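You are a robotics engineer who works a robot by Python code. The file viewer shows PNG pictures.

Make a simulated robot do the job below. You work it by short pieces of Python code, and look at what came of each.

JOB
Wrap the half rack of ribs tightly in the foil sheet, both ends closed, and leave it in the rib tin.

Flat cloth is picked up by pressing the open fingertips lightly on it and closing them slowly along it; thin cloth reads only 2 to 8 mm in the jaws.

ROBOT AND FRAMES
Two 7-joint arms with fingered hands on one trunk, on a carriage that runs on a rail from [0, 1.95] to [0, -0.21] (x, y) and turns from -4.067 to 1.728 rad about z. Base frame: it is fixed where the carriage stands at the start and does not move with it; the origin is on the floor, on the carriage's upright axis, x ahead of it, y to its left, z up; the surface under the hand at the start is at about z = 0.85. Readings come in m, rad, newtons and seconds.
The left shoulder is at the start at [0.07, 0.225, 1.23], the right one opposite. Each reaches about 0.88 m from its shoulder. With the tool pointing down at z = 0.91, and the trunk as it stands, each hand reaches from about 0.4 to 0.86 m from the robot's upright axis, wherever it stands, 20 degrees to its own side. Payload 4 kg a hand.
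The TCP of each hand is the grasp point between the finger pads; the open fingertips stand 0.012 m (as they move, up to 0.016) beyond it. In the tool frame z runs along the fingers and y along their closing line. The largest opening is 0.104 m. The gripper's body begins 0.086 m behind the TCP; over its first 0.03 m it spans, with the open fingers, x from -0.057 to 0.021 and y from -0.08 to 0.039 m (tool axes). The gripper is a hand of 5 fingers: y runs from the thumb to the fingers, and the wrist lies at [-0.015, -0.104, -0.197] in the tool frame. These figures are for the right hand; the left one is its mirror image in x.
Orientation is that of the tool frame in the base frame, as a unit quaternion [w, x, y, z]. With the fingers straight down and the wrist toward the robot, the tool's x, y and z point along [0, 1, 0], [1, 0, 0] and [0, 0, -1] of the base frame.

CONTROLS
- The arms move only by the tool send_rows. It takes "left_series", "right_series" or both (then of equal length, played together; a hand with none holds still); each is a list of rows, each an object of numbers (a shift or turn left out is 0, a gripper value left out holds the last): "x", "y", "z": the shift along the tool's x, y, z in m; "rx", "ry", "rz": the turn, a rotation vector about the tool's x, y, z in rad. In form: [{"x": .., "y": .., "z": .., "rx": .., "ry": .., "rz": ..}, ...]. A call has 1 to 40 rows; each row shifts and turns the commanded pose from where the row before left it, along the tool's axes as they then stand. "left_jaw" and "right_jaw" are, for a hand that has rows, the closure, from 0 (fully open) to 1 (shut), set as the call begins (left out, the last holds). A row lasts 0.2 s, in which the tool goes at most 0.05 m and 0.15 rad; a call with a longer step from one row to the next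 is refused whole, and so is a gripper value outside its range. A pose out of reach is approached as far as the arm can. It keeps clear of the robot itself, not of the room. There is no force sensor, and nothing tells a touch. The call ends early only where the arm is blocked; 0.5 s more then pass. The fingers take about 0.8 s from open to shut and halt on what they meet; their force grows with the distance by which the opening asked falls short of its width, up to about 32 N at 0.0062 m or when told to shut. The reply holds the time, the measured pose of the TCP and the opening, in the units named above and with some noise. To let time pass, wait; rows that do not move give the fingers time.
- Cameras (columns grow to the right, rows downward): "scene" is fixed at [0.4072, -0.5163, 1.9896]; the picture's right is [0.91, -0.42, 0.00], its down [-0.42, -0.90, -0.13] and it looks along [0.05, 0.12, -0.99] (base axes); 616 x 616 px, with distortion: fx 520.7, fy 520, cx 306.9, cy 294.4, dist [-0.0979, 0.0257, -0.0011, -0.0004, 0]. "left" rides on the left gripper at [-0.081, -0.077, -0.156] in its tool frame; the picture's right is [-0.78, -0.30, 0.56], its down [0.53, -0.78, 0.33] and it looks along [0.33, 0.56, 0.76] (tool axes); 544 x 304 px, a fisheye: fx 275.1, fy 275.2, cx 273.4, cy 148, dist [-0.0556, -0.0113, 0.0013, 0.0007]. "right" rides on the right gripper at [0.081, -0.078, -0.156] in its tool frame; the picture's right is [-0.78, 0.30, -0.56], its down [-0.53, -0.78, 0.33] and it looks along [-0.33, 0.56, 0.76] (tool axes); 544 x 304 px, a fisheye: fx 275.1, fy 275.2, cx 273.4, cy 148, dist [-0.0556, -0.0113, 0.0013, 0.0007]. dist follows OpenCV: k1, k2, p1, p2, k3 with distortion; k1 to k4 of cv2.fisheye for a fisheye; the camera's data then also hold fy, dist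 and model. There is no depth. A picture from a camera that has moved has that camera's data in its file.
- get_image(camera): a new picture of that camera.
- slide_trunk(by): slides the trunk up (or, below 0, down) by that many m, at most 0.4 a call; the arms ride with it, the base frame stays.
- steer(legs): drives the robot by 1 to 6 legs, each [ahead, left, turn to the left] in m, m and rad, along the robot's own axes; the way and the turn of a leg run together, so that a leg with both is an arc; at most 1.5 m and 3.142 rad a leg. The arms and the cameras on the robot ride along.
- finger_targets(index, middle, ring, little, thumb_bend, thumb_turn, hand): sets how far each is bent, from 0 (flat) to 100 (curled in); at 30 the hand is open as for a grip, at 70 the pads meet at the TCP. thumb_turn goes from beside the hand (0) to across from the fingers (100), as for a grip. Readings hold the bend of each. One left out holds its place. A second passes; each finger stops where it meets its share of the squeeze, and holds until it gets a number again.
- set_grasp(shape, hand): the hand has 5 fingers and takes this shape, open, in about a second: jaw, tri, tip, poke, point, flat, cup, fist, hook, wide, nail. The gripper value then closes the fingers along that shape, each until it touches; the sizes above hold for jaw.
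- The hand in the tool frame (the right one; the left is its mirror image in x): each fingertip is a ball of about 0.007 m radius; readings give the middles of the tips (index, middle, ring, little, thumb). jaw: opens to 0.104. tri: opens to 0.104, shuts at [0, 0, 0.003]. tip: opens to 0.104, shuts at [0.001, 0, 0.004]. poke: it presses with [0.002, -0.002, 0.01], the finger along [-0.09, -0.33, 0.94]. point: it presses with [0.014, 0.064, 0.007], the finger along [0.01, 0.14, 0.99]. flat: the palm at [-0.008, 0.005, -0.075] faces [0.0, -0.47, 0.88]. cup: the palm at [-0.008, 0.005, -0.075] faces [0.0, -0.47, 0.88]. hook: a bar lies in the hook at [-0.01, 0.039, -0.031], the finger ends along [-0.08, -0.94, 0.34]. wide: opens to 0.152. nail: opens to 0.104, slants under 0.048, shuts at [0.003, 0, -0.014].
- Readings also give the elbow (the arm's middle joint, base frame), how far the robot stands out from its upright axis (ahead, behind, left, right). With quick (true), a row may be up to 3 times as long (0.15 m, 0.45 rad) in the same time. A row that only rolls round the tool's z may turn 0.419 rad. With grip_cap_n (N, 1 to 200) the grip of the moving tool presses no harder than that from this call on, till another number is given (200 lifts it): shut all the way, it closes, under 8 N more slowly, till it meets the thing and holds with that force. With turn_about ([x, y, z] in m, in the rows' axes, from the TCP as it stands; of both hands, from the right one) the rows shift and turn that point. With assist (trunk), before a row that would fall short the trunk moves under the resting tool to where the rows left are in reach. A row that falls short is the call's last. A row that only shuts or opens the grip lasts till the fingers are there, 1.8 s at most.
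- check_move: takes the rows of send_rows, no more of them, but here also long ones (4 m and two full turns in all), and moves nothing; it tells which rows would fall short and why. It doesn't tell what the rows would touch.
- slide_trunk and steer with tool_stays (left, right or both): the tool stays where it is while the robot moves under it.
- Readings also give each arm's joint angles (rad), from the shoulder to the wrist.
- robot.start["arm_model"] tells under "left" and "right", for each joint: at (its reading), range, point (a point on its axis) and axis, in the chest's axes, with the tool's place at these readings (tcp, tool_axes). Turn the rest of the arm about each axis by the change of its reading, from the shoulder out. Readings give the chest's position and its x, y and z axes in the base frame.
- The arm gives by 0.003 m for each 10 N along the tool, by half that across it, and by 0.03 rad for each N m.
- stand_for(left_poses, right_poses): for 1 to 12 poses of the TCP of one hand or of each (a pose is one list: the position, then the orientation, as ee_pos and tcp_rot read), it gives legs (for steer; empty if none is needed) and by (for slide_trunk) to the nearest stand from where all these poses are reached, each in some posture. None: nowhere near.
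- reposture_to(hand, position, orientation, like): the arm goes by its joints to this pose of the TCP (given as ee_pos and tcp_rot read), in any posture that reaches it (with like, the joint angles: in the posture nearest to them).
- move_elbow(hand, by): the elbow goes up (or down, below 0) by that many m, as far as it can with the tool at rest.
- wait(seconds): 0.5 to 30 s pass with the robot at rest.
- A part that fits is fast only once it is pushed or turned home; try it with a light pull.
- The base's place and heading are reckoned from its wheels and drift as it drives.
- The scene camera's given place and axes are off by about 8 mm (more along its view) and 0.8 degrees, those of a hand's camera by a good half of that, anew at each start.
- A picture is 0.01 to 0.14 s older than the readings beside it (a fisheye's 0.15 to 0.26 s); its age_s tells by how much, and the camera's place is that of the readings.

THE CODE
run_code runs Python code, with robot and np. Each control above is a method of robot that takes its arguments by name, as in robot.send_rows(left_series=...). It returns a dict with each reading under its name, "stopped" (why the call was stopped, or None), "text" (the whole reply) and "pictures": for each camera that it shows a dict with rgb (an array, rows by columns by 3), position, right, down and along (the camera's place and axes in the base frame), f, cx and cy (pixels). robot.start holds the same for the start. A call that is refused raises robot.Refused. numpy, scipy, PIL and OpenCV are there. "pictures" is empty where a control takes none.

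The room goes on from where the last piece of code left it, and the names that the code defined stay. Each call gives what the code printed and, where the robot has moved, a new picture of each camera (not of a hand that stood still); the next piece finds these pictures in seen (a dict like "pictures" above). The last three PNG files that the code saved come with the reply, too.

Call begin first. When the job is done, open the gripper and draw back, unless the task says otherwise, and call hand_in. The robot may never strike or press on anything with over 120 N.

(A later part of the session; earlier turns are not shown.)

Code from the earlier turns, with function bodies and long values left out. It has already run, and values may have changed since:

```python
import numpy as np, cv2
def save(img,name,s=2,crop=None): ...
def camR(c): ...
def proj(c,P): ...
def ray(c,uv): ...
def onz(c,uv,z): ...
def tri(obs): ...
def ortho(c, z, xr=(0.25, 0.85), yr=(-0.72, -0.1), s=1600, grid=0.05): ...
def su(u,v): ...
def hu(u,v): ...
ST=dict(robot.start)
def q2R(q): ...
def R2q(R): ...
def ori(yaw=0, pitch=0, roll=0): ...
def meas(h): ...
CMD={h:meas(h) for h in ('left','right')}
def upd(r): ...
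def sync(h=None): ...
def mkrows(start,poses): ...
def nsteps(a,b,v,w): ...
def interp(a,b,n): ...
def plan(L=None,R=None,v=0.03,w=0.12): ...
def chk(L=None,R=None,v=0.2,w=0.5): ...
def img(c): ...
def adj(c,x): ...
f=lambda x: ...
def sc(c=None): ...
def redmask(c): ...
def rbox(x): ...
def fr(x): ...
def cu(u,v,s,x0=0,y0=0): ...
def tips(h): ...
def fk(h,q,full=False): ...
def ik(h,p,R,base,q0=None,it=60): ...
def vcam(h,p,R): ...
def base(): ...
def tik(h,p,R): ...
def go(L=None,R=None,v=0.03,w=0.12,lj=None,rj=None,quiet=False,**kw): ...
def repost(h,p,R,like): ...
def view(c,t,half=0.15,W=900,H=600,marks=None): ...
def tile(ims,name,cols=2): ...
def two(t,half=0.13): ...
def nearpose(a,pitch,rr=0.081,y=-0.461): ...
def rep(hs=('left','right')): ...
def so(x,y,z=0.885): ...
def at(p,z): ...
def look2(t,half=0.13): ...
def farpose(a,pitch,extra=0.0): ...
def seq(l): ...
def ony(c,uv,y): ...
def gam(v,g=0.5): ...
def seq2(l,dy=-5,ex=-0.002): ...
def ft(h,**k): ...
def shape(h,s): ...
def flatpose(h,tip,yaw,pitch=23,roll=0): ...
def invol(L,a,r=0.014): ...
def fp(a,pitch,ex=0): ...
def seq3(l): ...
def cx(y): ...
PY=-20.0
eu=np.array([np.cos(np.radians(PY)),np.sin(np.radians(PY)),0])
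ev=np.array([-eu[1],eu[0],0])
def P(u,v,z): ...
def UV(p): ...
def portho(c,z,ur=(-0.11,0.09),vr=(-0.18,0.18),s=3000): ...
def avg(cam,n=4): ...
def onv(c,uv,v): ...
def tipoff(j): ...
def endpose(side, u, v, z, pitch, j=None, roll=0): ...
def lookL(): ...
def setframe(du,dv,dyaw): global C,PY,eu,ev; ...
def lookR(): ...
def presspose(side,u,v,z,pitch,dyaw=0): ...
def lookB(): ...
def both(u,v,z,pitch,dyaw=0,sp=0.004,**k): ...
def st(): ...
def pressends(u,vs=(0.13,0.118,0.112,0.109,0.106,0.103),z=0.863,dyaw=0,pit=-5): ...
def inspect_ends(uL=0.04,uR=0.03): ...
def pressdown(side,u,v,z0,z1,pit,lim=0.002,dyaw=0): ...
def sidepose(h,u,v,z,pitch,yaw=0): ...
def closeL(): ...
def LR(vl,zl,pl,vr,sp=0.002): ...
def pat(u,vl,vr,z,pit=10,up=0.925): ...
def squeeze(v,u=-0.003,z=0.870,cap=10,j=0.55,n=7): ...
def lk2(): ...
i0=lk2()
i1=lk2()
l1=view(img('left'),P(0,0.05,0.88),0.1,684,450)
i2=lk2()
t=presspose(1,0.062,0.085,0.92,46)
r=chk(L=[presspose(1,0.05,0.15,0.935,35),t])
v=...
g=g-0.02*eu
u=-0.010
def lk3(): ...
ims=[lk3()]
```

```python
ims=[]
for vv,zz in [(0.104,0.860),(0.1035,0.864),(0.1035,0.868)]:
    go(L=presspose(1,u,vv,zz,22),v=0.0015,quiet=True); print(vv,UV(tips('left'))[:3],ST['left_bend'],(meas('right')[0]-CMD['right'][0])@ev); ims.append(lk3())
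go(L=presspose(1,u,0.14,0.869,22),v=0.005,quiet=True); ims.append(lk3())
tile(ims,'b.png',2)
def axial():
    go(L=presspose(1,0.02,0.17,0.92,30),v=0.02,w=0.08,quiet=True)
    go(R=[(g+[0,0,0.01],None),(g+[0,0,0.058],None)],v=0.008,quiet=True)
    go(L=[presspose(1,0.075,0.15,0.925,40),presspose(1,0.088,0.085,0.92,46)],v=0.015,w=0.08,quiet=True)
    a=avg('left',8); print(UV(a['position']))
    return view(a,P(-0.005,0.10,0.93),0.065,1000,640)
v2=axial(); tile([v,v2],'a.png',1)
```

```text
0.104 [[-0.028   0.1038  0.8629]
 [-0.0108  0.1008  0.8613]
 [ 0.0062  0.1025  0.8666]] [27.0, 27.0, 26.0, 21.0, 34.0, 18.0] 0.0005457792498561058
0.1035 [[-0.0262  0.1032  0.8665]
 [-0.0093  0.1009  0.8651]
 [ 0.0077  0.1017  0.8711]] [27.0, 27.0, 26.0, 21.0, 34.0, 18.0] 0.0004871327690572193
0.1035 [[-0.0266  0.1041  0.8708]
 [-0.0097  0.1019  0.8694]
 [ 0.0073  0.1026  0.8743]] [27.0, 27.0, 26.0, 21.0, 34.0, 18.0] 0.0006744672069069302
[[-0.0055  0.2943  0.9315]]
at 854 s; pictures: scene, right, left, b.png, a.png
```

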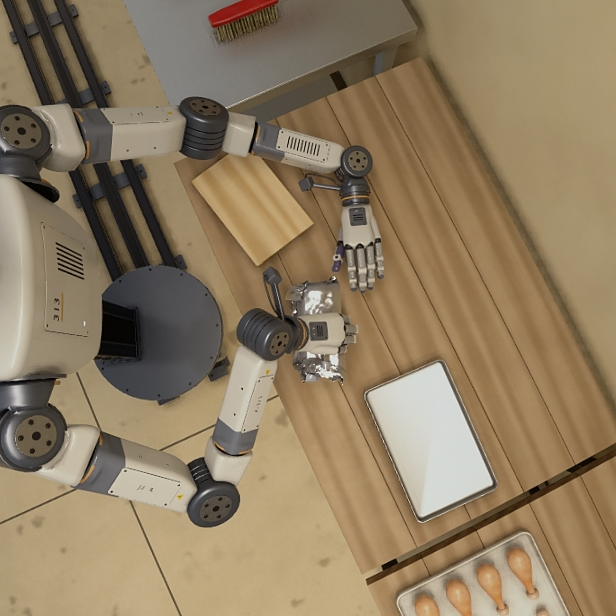

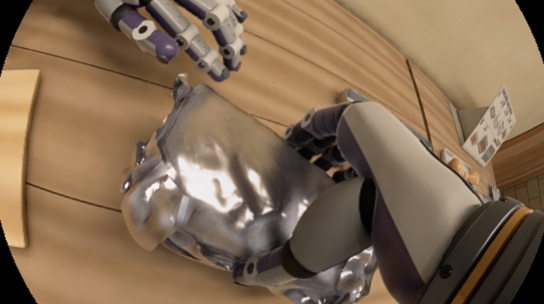

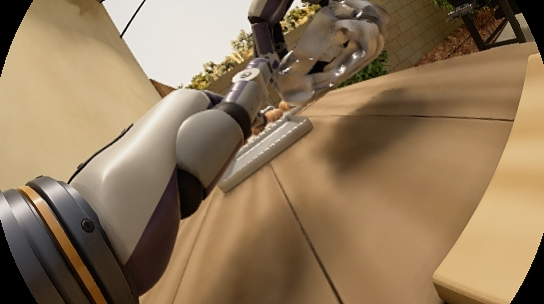

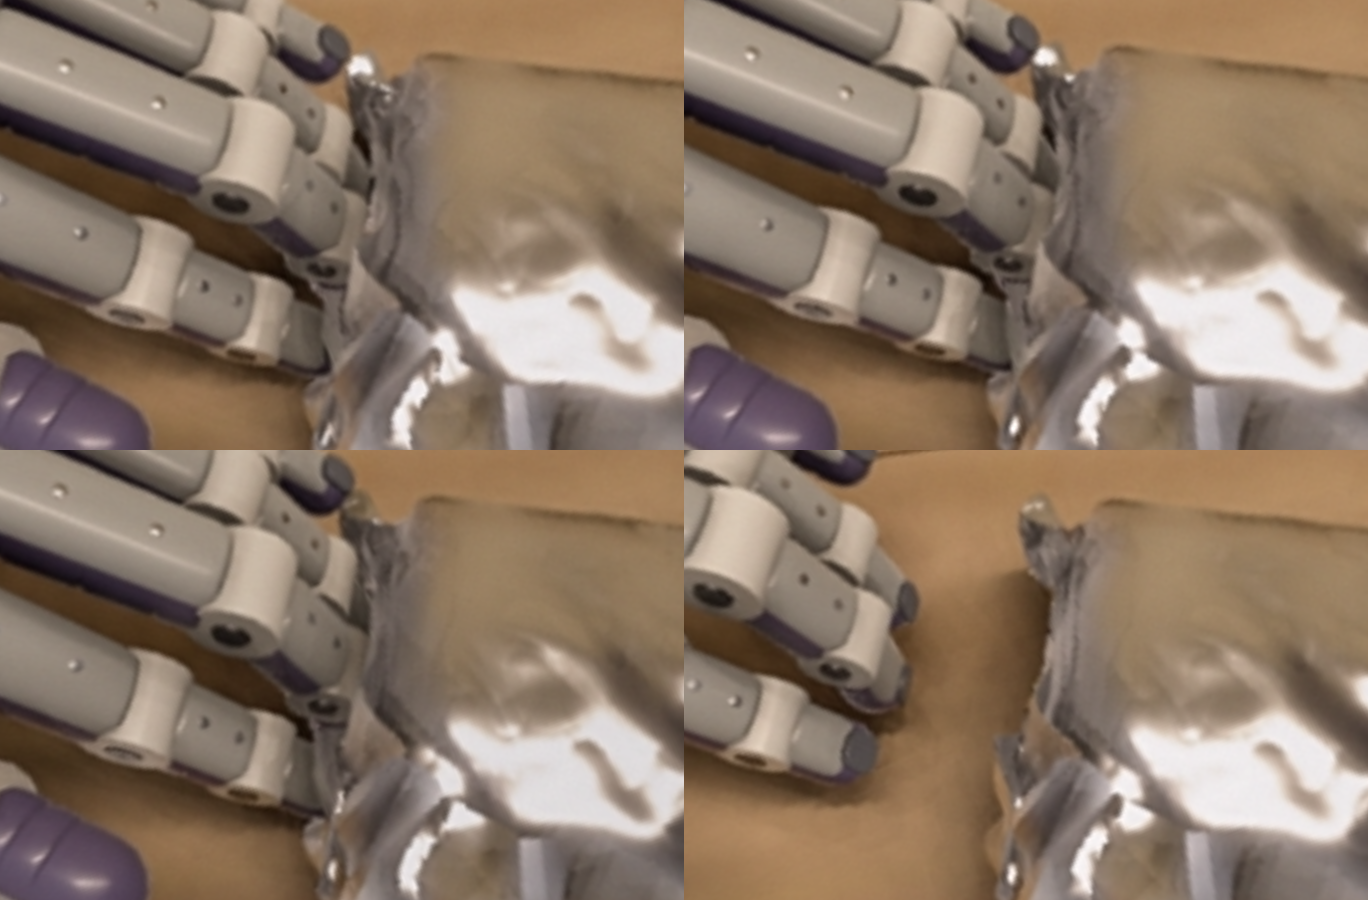

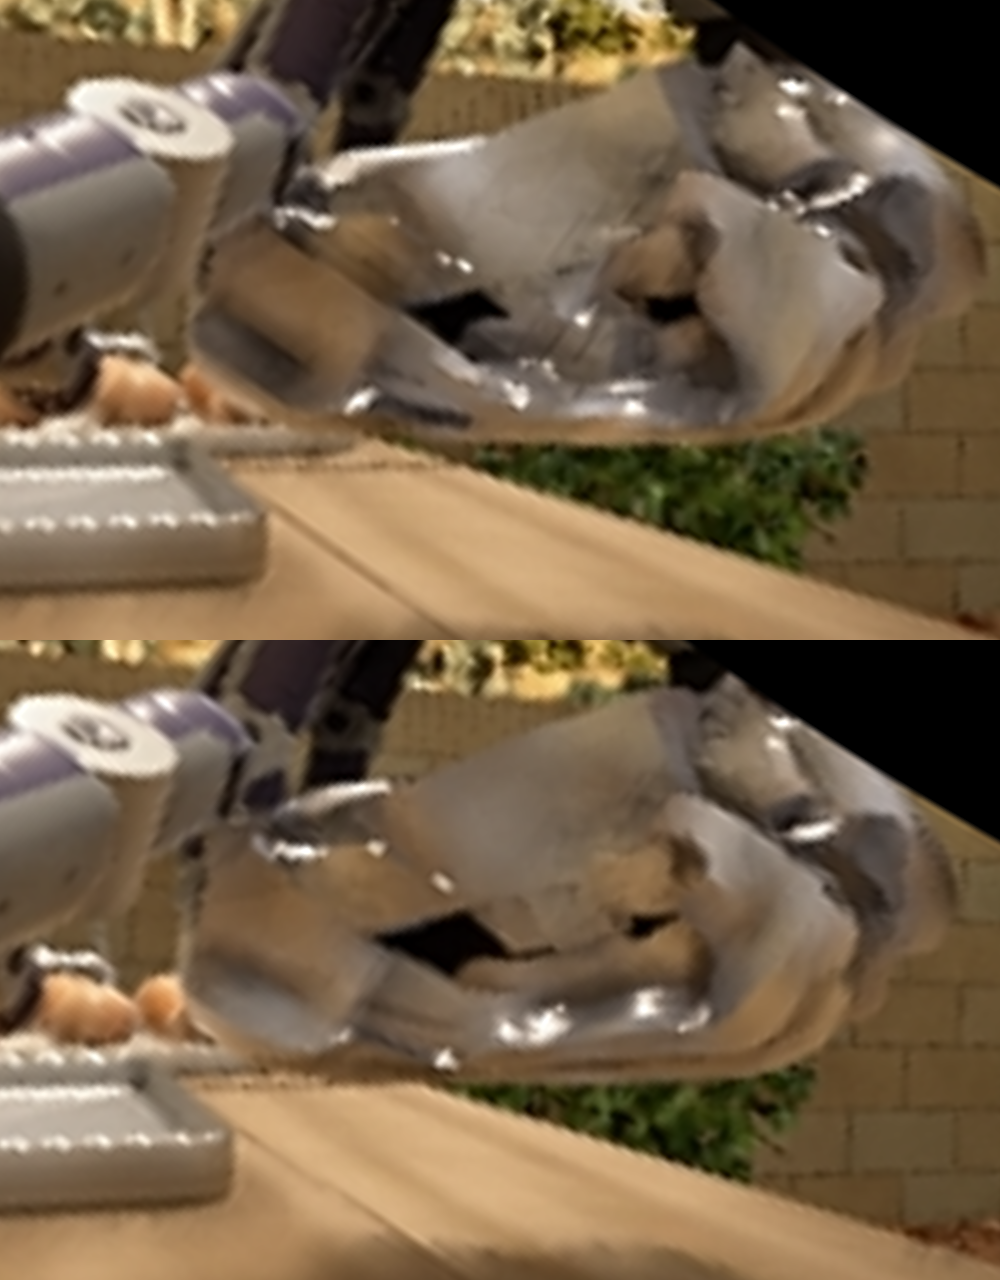

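```python
def lower():
    go(L=[presspose(1,0.075,0.15,0.935,35),presspose(1,0.002,0.16,0.92,28)],v=0.015,w=0.08,quiet=True)
    go(R=(g+[0,0,0.008],None),v=0.008,quiet=True); go(R=(g,None),v=0.003,quiet=True)
lower()
u=0.002
go(L=presspose(1,u,0.125,0.893,28),v=0.01,quiet=True)
ims=[]
for vv,zz in [(0.103,0.892),(0.100,0.890),(0.101,0.884),(0.1025,0.878),(0.103,0.872),(0.104,0.866)]:
    go(L=presspose(1,u,vv,zz,28),v=0.004 if not ims else 0.0015,quiet=True); print(vv,zz,UV(tips('left'))[:3,1:].ravel(),ST['left_bend'][:3]); ims.append(lk3())
tile(ims,'b.png',2)
```

```text
0.103 0.892 [0.1028 0.8934 0.0986 0.8932 0.1013 0.8971] [26.0, 26.0, 26.0]
0.1 0.89 [0.1004 0.893  0.0963 0.8928 0.099  0.8967] [26.0, 26.0, 26.0]
0.101 0.884 [0.1014 0.888  0.0977 0.8892 0.1001 0.8918] [26.0, 26.0, 26.0]
0.1025 0.878 [0.1032 0.8839 0.0978 0.8858 0.1018 0.8878] [26.0, 25.0, 26.0]
0.103 0.872 [0.1043 0.8793 0.097  0.8833 0.103  0.8834] [26.0, 23.0, 26.0]
0.104 0.866 [0.1079 0.8757 0.0996 0.8815 0.1067 0.8798] [26.0, 22.0, 26.0]
at 869 s; pictures: scene, right, left, b.png
```

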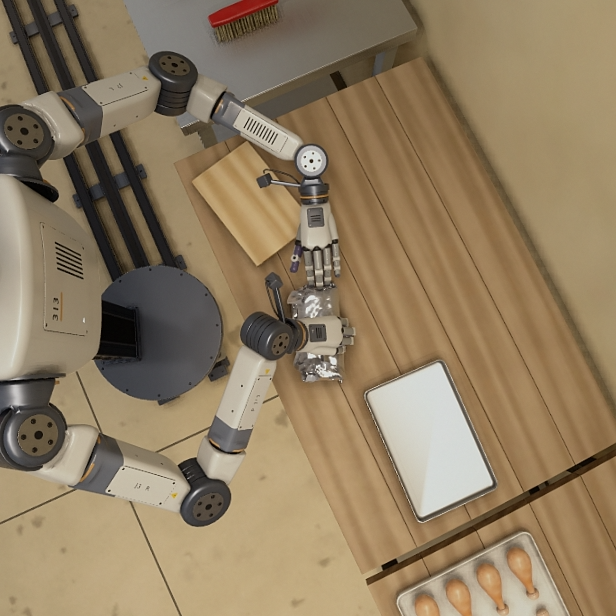

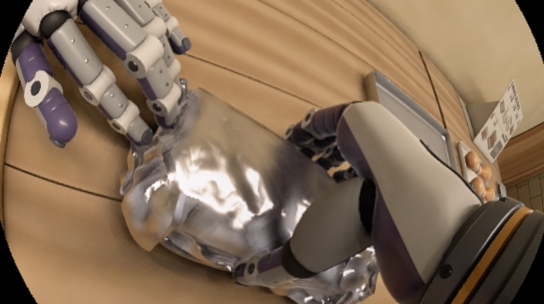

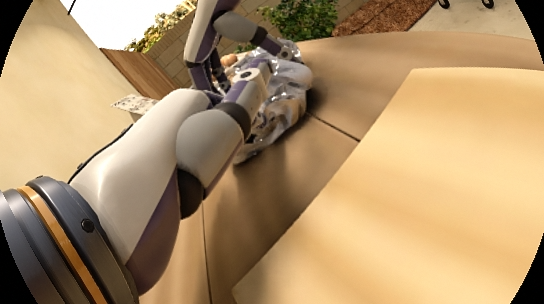

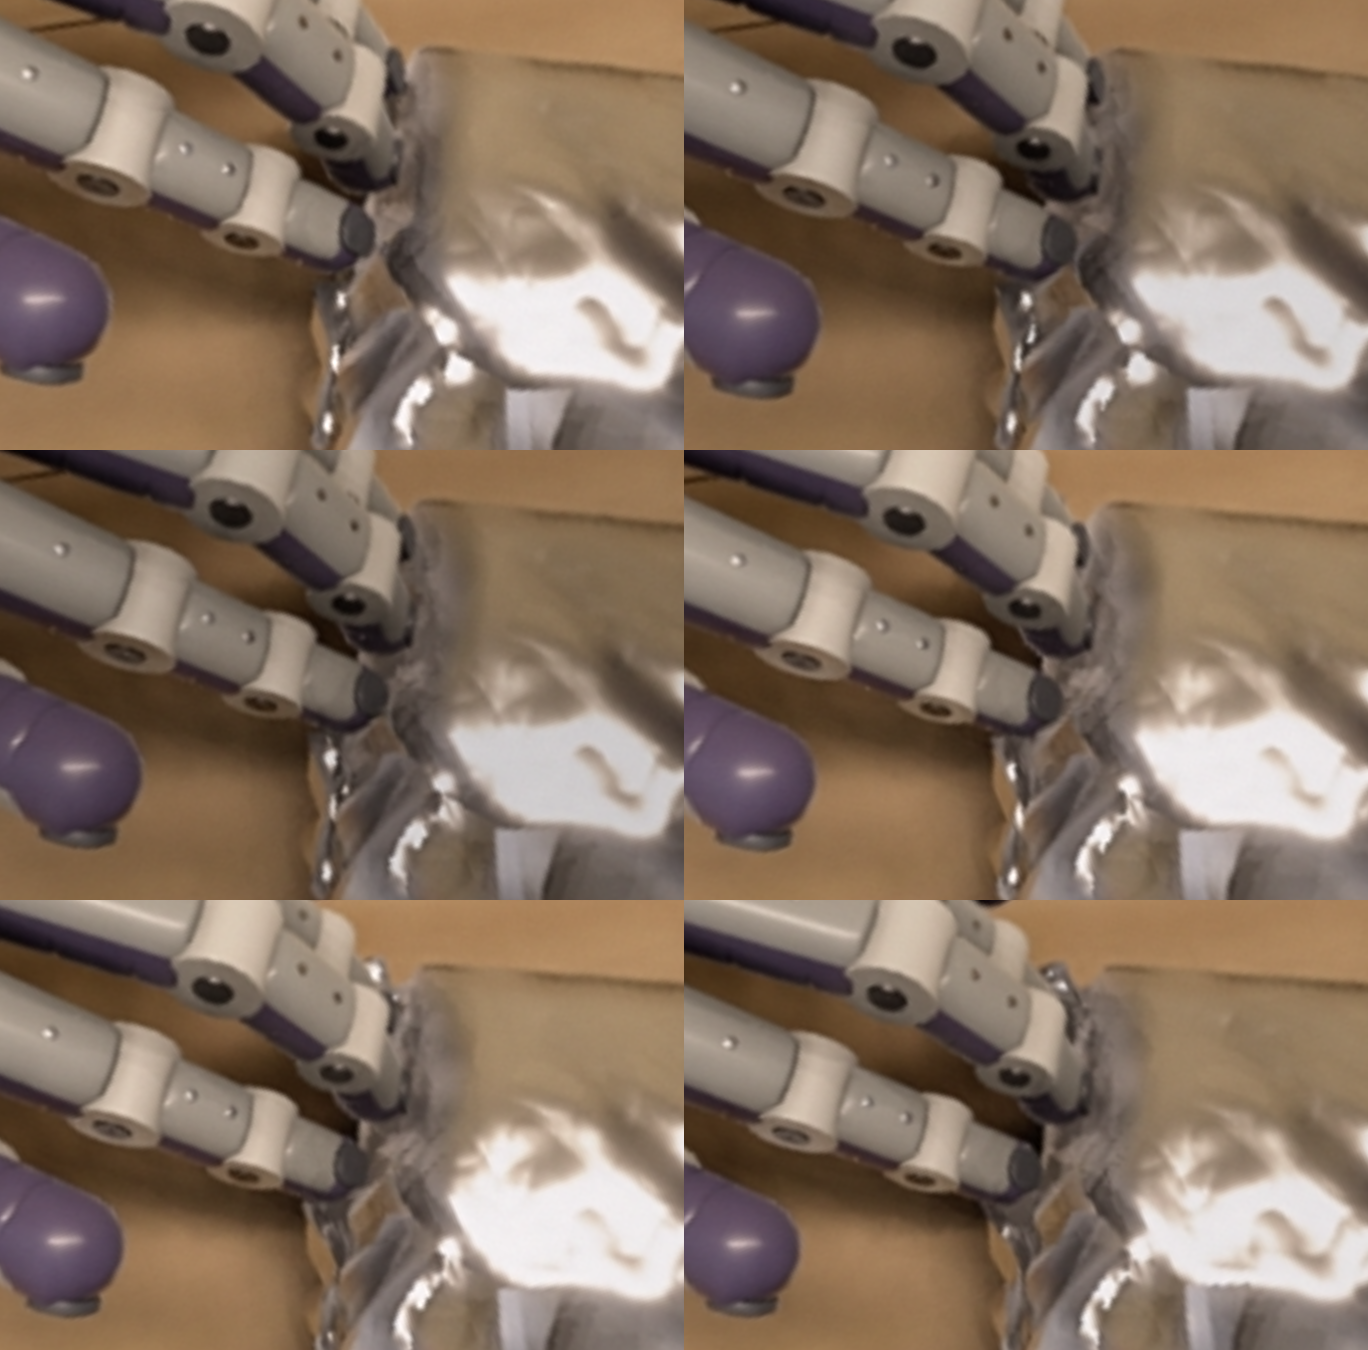

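```python
ims=[]
for vv,zz in [(0.105,0.872),(0.1065,0.872),(0.1065,0.868)]:
    go(L=presspose(1,u,vv,zz,28),v=0.0015,quiet=True); print(vv,zz,UV(tips('left'))[:3,1:].ravel(),ST['left_bend'][:3]); ims.append(lk3())
go(L=presspose(1,u,0.14,0.870,28),v=0.004,quiet=True); ims.append(lk3())
tile(ims,'b.png',2)
v3=axial(); tile([v2,v3],'a.png',1)
```

```text
0.105 0.872 [0.1067 0.8772 0.1001 0.8794 0.1054 0.8812] [26.0, 24.0, 26.0]
0.1065 0.872 [0.1061 0.8778 0.0999 0.8799 0.1048 0.8817] [26.0, 24.0, 26.0]
0.1065 0.868 [0.1067 0.8716 0.1026 0.8713 0.1051 0.8759] [26.0, 26.0, 26.0]
[[-0.0053  0.2944  0.9315]]
at 880 s; pictures: scene, right, left, b.png, a.png
```

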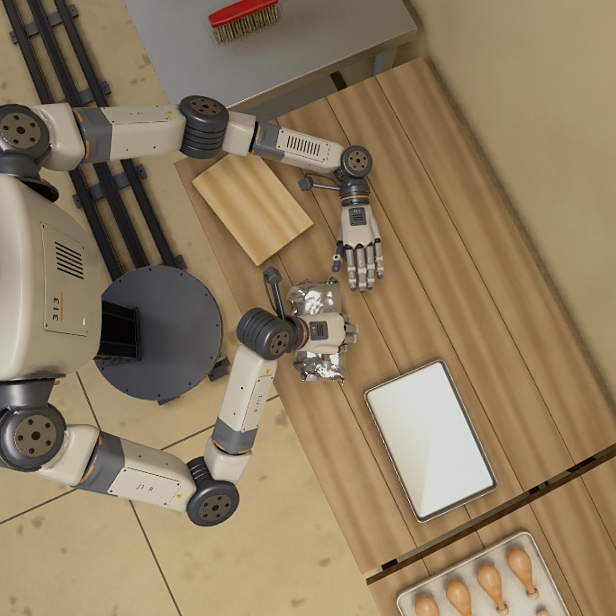

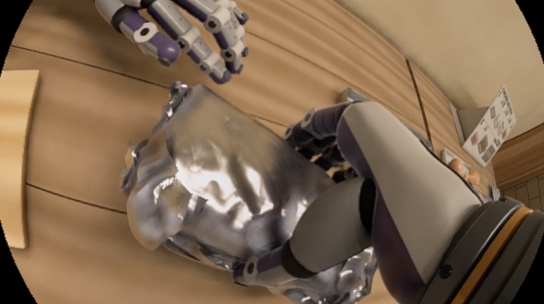

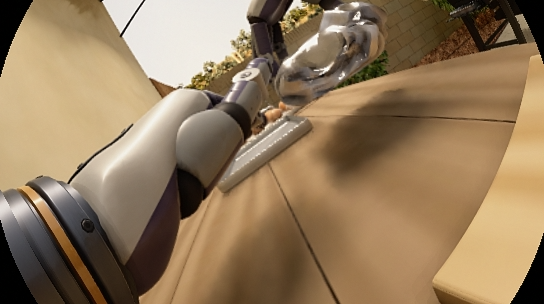

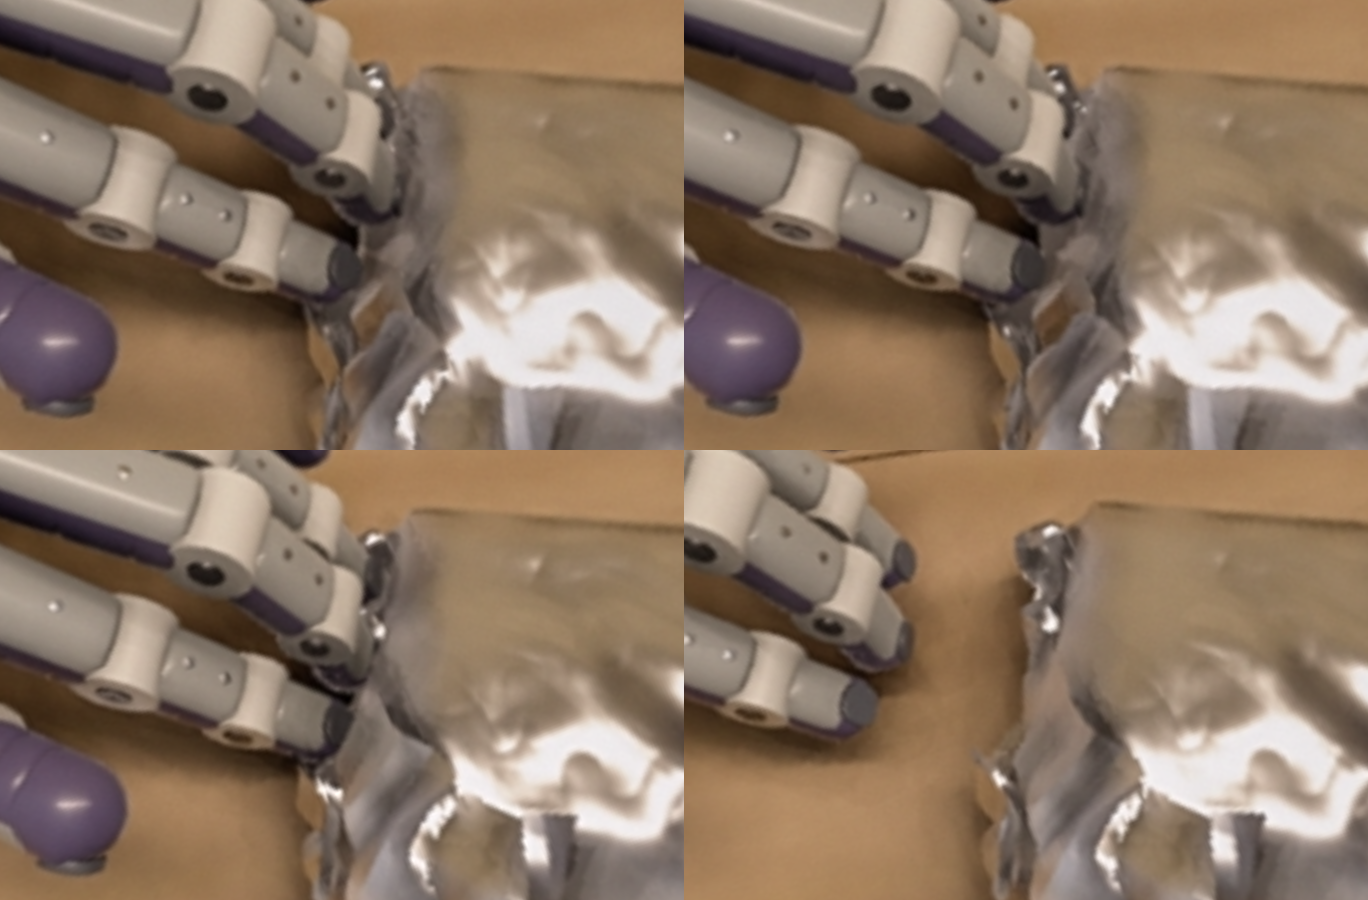

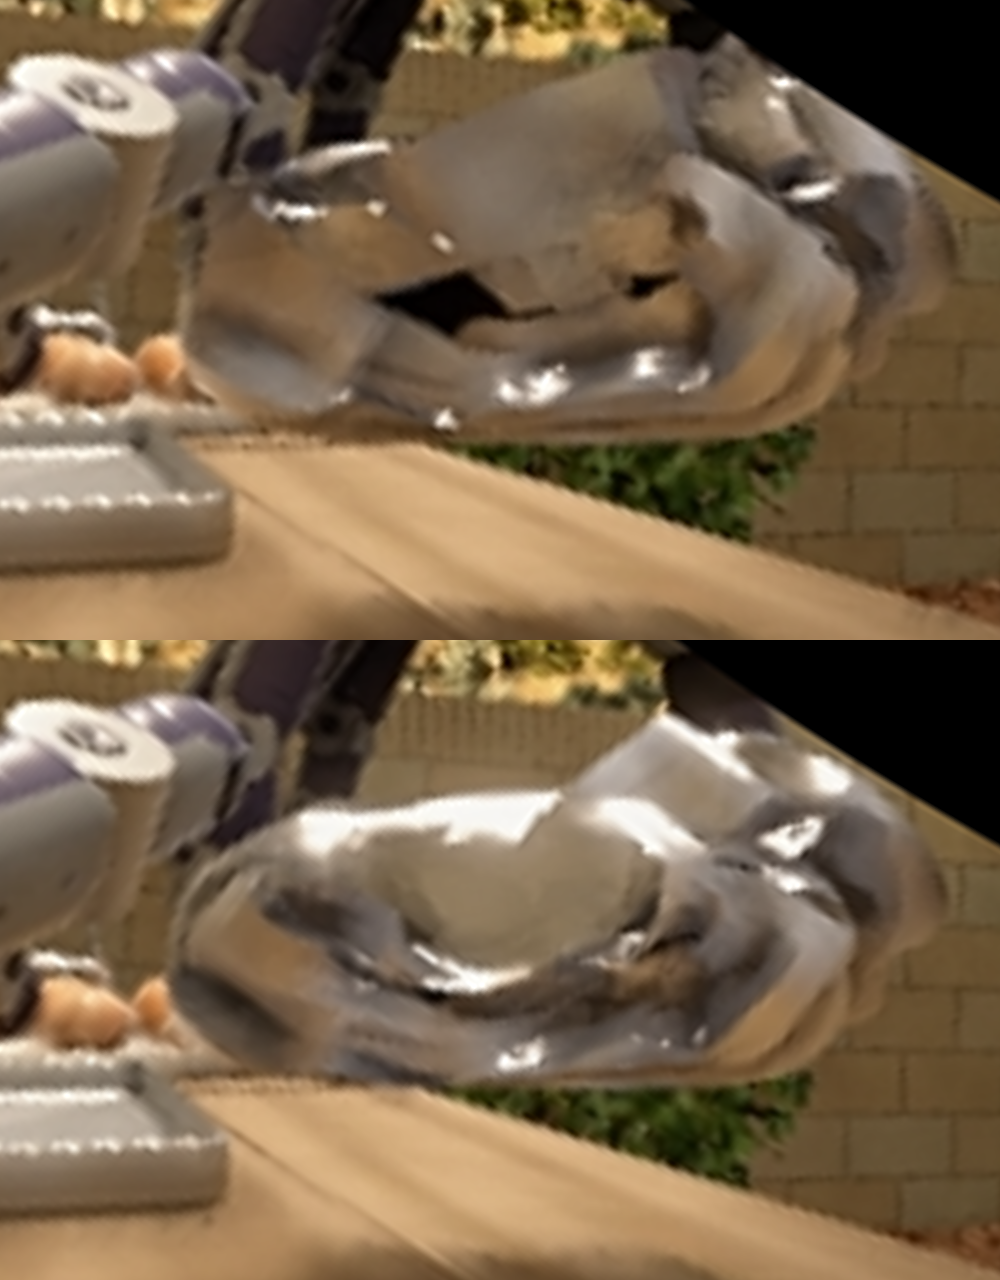

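```python
go(L=presspose(1,0.105,0.06,0.95,38),v=0.015,w=0.08,quiet=True) if False else None
go(R=(g+[0,0,0.025],None),v=0.008,quiet=True)
a=avg('left',8); va=view(a,P(-0.005,0.10,0.897),0.065,900,560)
go(L=[presspose(1,0.095,0.085,0.955,38),presspose(1,0.10,0.06,0.965,34)],v=0.012,w=0.08,quiet=True)
b=avg('left',8); print(UV(a['position']),UV(b['position'])); vb=view(b,P(-0.005,0.10,0.897),0.065,900,560)
vr=view(avg('right',6),P(-0.005,0.085,0.90),0.075,900,560)
tile([va,vb,vr],'a.png',2)
```

```text
[[-0.0052  0.2944  0.9317]] [[0.0072 0.2615 1.0172]]
at 883 s; pictures: scene, right, left, a.png
```

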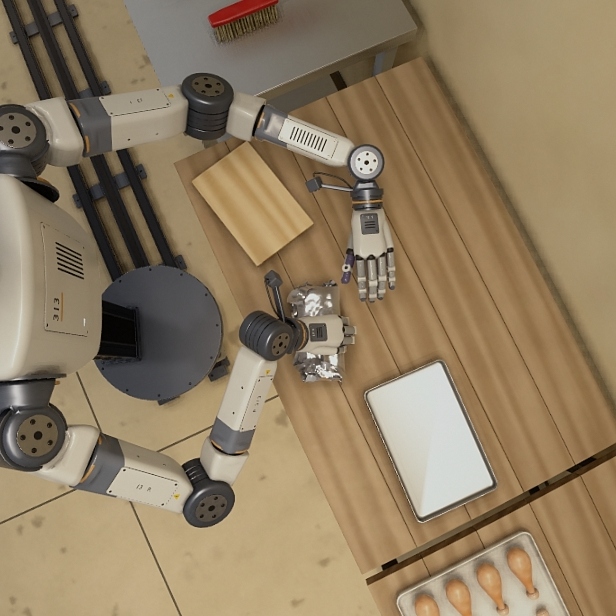

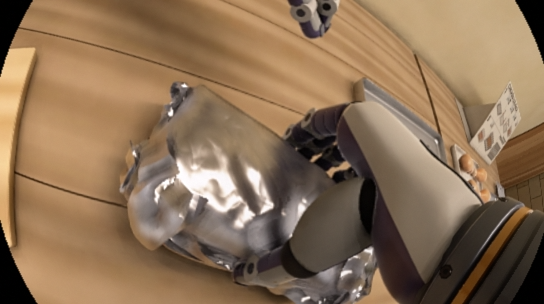

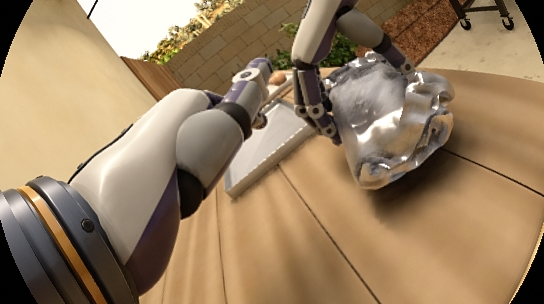

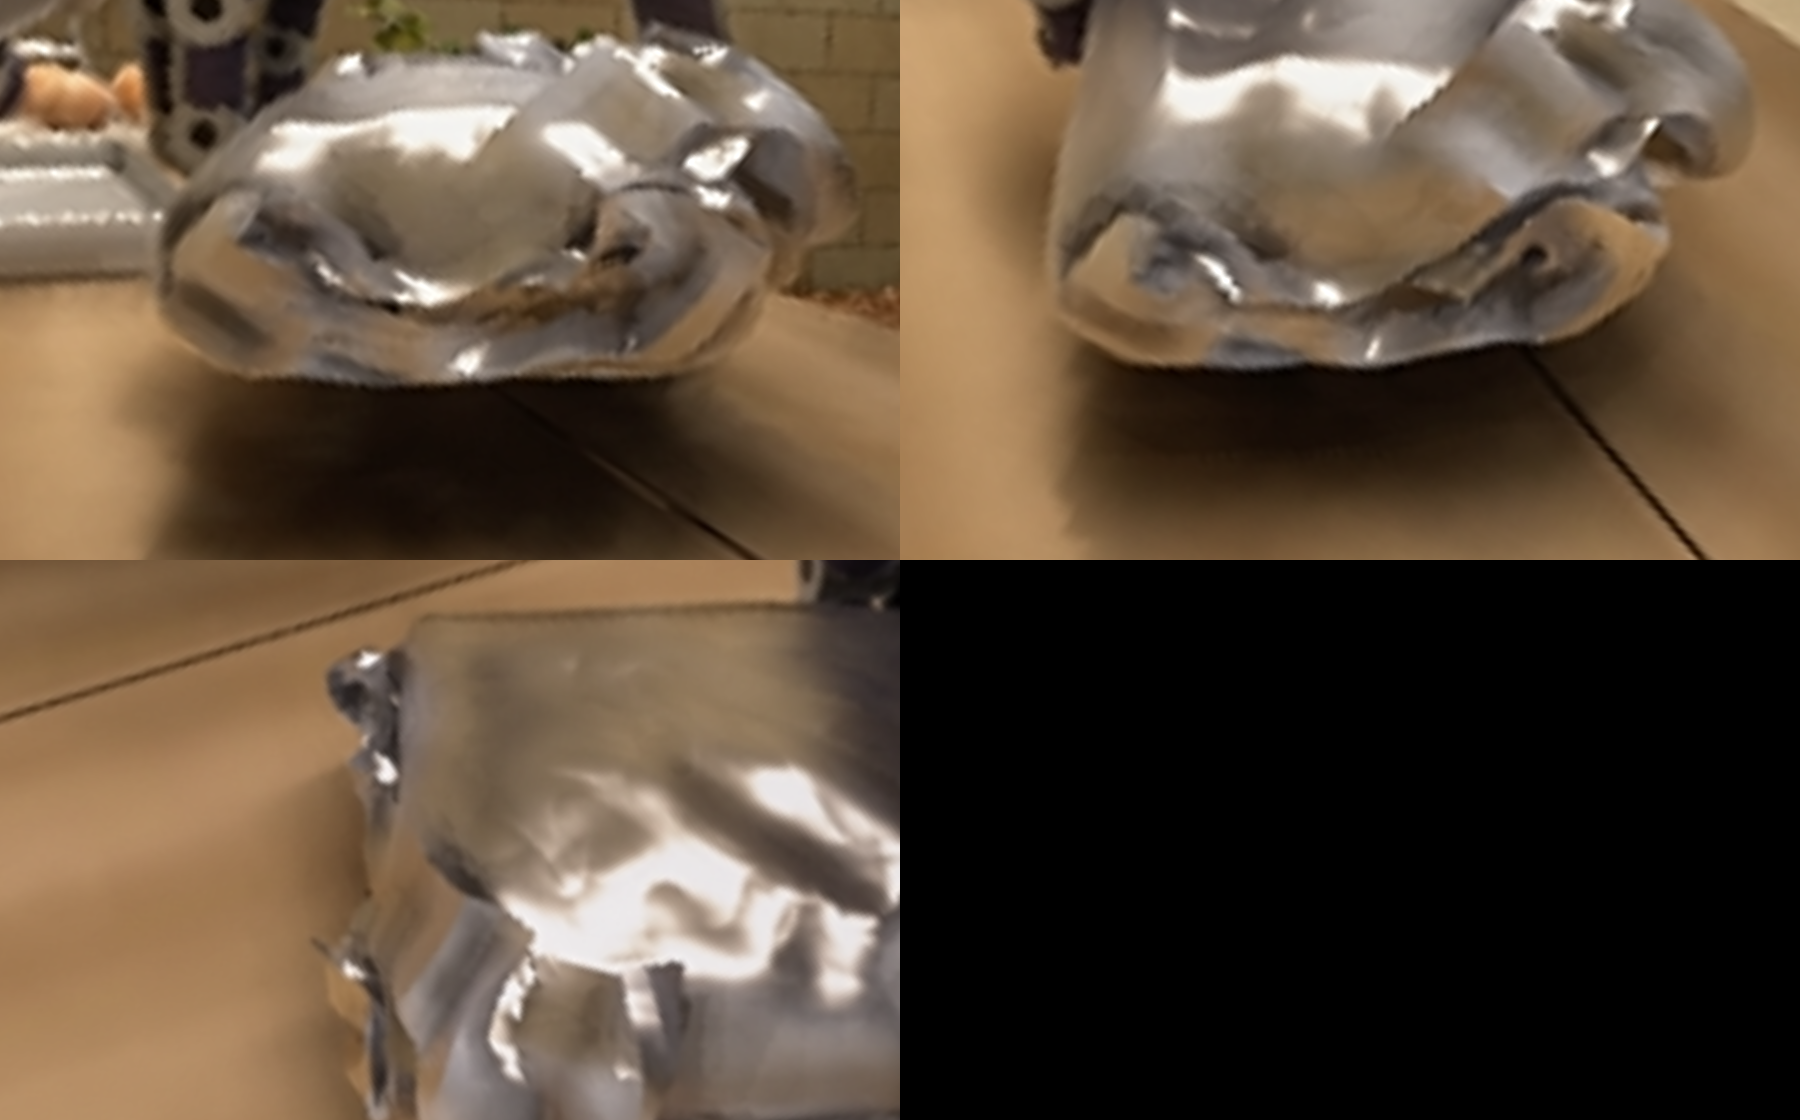

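```python
go(L=presspose(1,0.04,0.17,0.99,20),v=0.02,w=0.08,quiet=True)
T=np.array([0.586,-0.777,0.87]); RT=ori(-2.6,0)
path=[(g+[0,0,0.06],ori(PY,0)),(T+[0,0,0.058],RT)]
r=chk(R=path+[(T,RT)])
if 'every row' in r['text']:
    go(R=path[0],v=0.01,quiet=True); go(R=path[1],v=0.015,w=0.04)
    c=sc(); tile([ortho(c,0.91,(0.42,0.75),(-1.0,-0.55),1500),view(img('right'),T+[0,0.05,0.0],0.18,675,495)],'a.png',2)
```

```text
every row is in reach
right fingertips at the last pose, as now bent (base frame): [[0.631, -0.77, 0.868], [0.631, -0.787, 0.868], [0.63, -0.804, 0.872], [0.624, -0.818, 0.884], [0.531, -0.771, 0.87]]
right pos [ 0.5869 -0.7754  0.9295] err [0.9 1.6 1.5] rerr 0.004 w 0.0829 q [ 1.   0.6 -0.7  1.   1.  -1.1 -0.2] elb [ 0.17 -0.7   1.1 ]
at 892 s; pictures: scene, right, left, a.png
```

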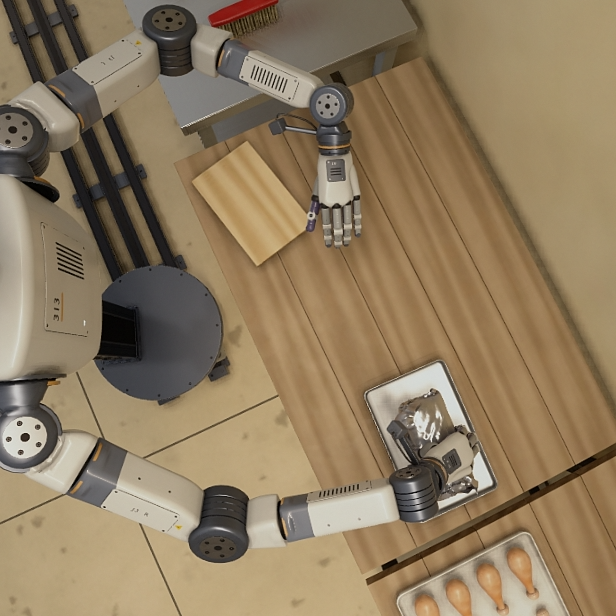

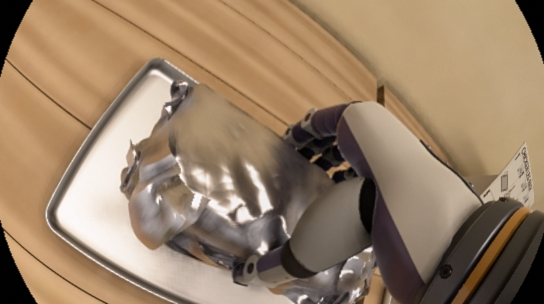

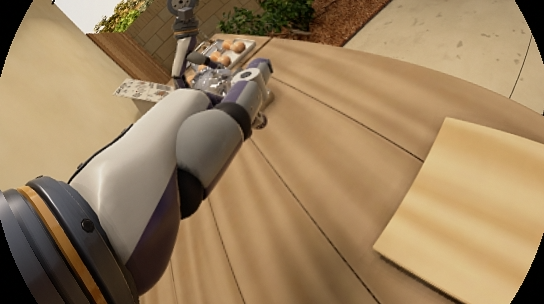

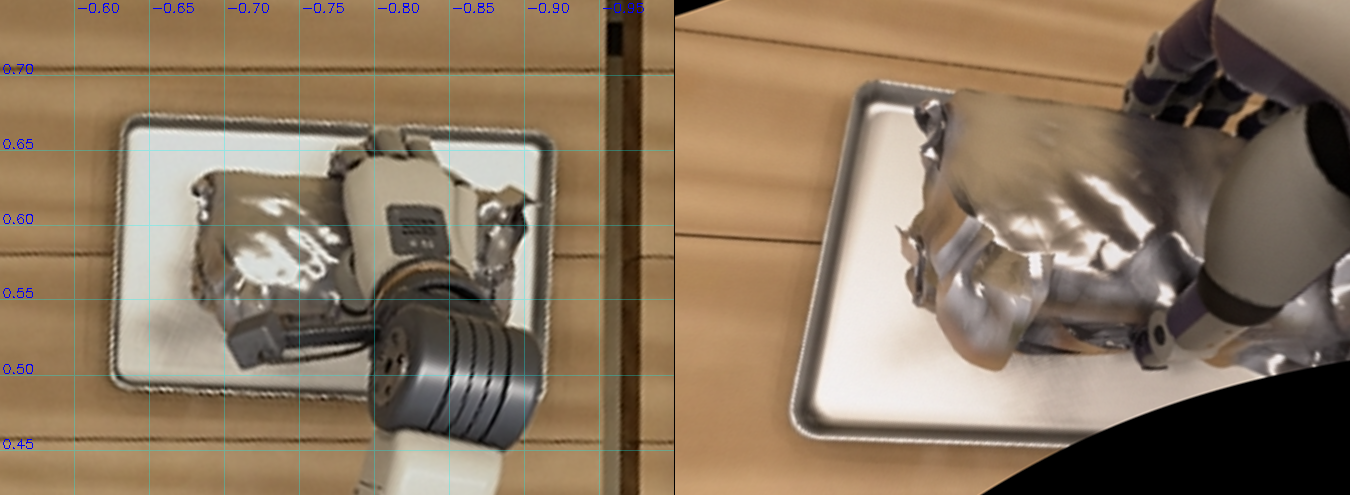

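```python
a=img('right'); print(onz(a,(160,58),0.875),onz(a,(46,218),0.875))
go(R=(T+[0,0,0.012],RT),v=0.008)
for dz in (0.007,0.004,0.002,0.0):
    go(R=(T+[0,0,dz],RT),v=0.002)
    if (meas('right')[0]-CMD['right'][0])[2]>0.0035: break
c=sc(); tile([ortho(c,0.88,(0.42,0.75),(-1.0,-0.55),1500),view(img('right'),T+[0,0.05,0.0],0.16,675,495)],'a.png',2)
```

```text
[[ 0.6784 -0.6451  0.875 ]] [[ 0.4995 -0.633   0.875 ]]
right pos [ 0.5855 -0.7745  0.8832] err [-0.5  2.5  1.2] rerr 0.003 w 0.0829 q [ 1.   0.6 -0.8  0.9  1.1 -1.  -0.2] elb [ 0.17 -0.7   1.09]
right pos [ 0.5847 -0.7741  0.8787] err [-1.3  2.9  1.7] rerr 0.003 w 0.0829 q [ 1.   0.6 -0.8  0.9  1.1 -1.  -0.2] elb [ 0.17 -0.7   1.08]
right pos [ 0.5852 -0.7745  0.876 ] err [-0.8  2.5  2. ] rerr 0.004 w 0.0829 q [ 1.   0.6 -0.8  0.9  1.1 -0.9 -0.2] elb [ 0.17 -0.69  1.08]
right pos [ 0.5857 -0.7747  0.8755] err [-0.3  2.3  3.5] rerr 0.003 w 0.0829 q [ 1.   0.6 -0.8  0.9  1.1 -0.9 -0.2] elb [ 0.17 -0.69  1.08]
right pos [ 0.5866 -0.7751  0.873 ] err [0.6 1.9 3. ] rerr 0.008 w 0.0829 q [ 1.   0.6 -0.8  0.9  1.1 -0.9 -0.2] elb [ 0.17 -0.69  1.08]
at 896 s; pictures: scene, right, a.png
```

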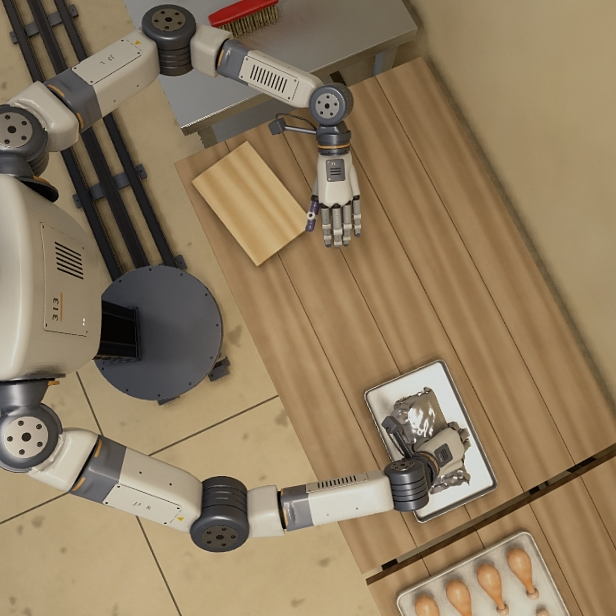

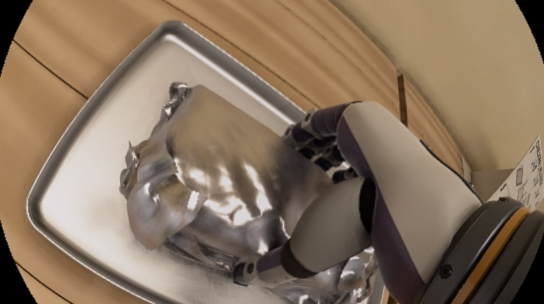

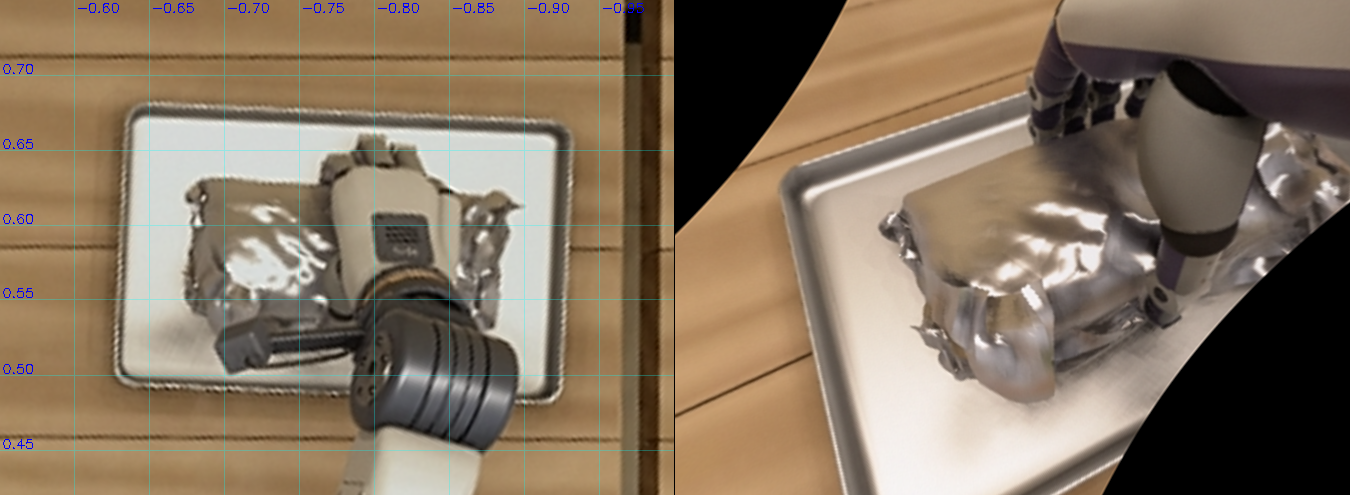

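```python
go(R=(T+[0,0,-0.0015],RT),v=0.002)
go(R=[(None,None)]*4,rj=0.35); print(tips('right'))
go(R=[(T+[-0.004,0,0.001],RT),(None,None),(None,None)],rj=0.2,v=0.003); print(tips('right'))
go(R=(T+[-0.004,0,0.08],RT),v=0.01)
go(R=(np.array([0.43,-0.70,0.99]),ori(-5,10)),v=0.02,w=0.08)
c=avg('scene'); tile([ortho(c,0.88,(0.42,0.75),(-1.0,-0.55),2000),view(avg('right'),T,0.17,900,660)],'a.png',2)
```

```text
right pos [ 0.5864 -0.7751  0.8728] err [0.4 1.9 4.3] rerr 0.008 w 0.0829 q [ 1.   0.6 -0.8  0.9  1.1 -0.9 -0.3] elb [ 0.17 -0.69  1.08]
right pos [ 0.5864 -0.7744  0.8696] err [0.4 2.6 1.1] rerr 0.004 w 0.0941 q [ 1.   0.6 -0.8  0.9  1.1 -0.9 -0.3] elb [ 0.17 -0.69  1.08]
[[ 0.6426 -0.7707  0.8668]
 [ 0.6423 -0.7867  0.8657]
 [ 0.6419 -0.8035  0.8693]
 [ 0.6405 -0.8201  0.8873]
 [ 0.5297 -0.7722  0.8675]]
right pos [ 0.5815 -0.7745  0.8738] err [-0.5  2.5  2.8] rerr 0.004 w 0.1221 q [ 1.   0.6 -0.8  0.9  1.1 -0.9 -0.2] elb [ 0.17 -0.69  1.08]
[[ 0.6485 -0.7718  0.8759]
 [ 0.649  -0.79    0.8749]
 [ 0.6479 -0.8052  0.8794]
 [ 0.6449 -0.8201  0.8989]
 [ 0.5138 -0.7713  0.8771]]
right pos [ 0.5808 -0.7739  0.9528] err [-1.2  3.1  2.8] rerr 0.004 w 0.1221 q [ 1.1  0.6 -0.7  1.   1.  -1.1 -0.2] elb [ 0.17 -0.71  1.1 ]
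right pos [ 0.428  -0.6985  0.9936] err [-2.   1.5  3.6] rerr 0.006 w 0.1222 q [ 0.6  1.2 -0.6  2.   1.  -1.   0.4] elb [-0.02 -0.76  1.12]
at 904 s; pictures: scene, right, a.png
```

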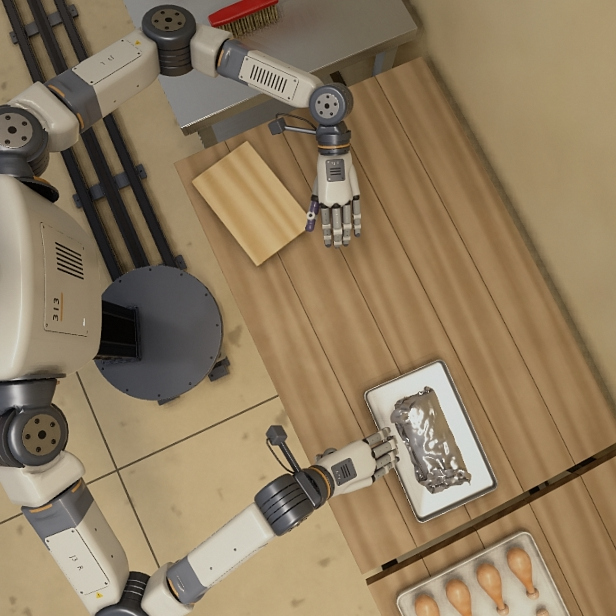

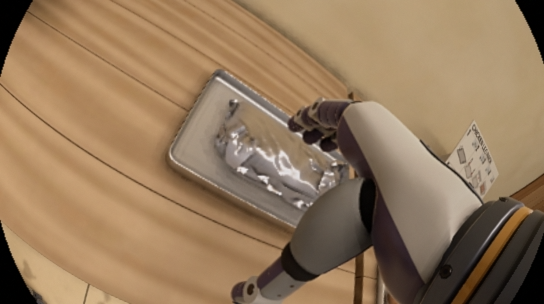

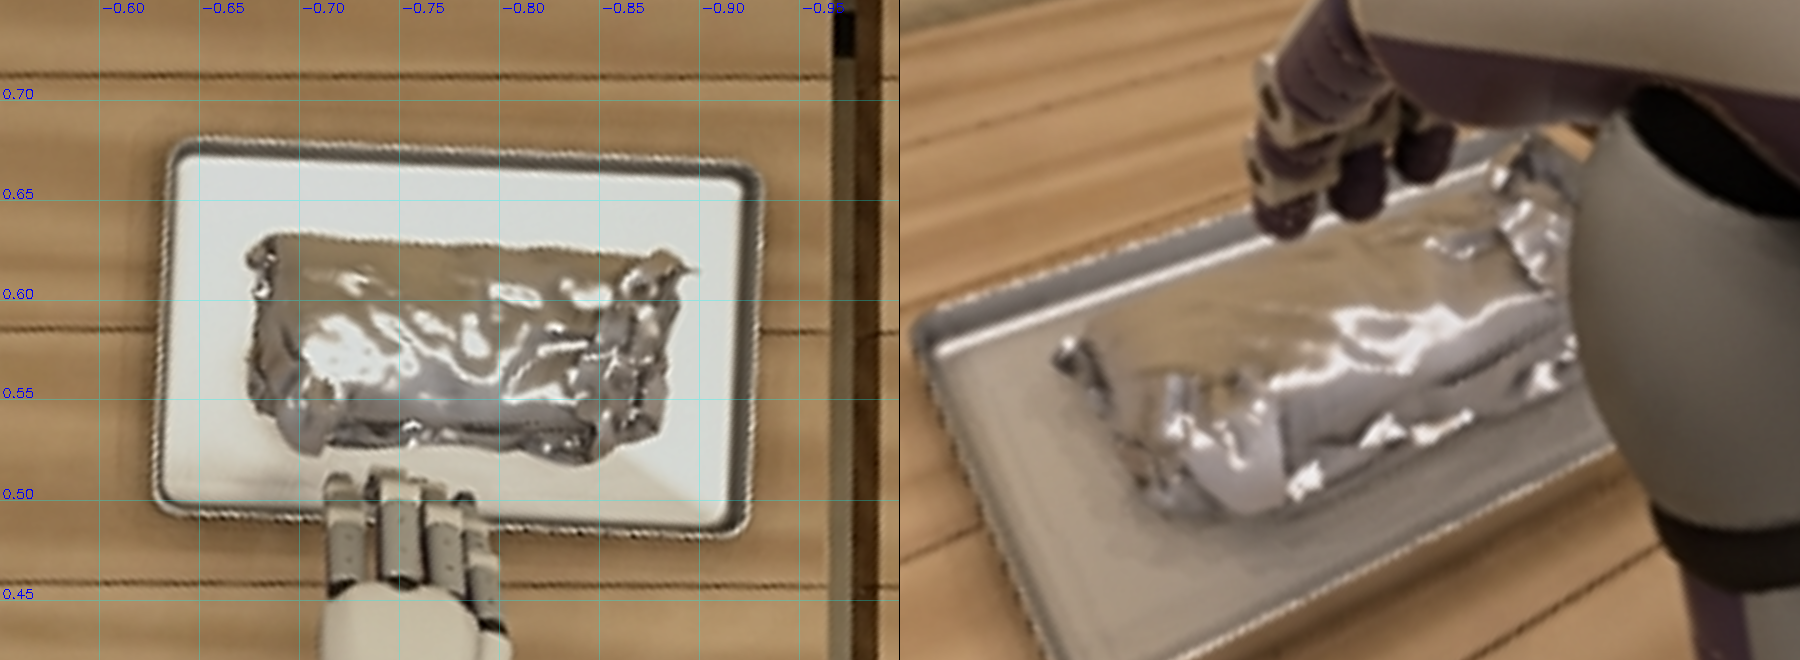

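```python
C=np.array([0.584,-0.781,0.]); PY=-2.6; setframe(0,0,0)
t=presspose(1,0.01,0.20,0.935,40,dyaw=0); t0=presspose(1,0.0,0.32,0.96,30)
tik('left',*t); r=chk(L=[t0,t])
if 'every row' in r['text']:
    go(L=[t0,t],v=0.02,w=0.08)
    a=avg('left',8); print(UV(a['position']))
    tile([view(a,P(-0.005,0.10,0.88),0.08,1000,600)],'a.png',1)
```

```text
[ 0.584 -0.781  0.   ] -2.6
left ik err 0.0000 [ 0.95  0.12 -1.04  0.81  2.23 -0.7  -1.53] elbow [ 0.413  -0.086   1.0396] wrist [ 0.6187 -0.3252  0.9805] cam [ 0.5216 -0.3679  0.9659]
every row is in reach
left fingertips at the last pose, as now bent (base frame): [[0.585, -0.582, 0.935], [0.602, -0.586, 0.935], [0.619, -0.584, 0.939], [0.642, -0.568, 0.953], [0.553, -0.545, 0.967]]
left pos [ 0.5925 -0.5337  0.8948] err [-1.9 -3.1 -1.7] rerr 0.011 w 0.0441 q [ 0.9  0.1 -1.   0.8  2.2 -0.7 -1.5] elb [ 0.41 -0.09  1.04]
[[-0.0855  0.4051  0.9656]]
at 907 s; pictures: scene, left, a.png
```

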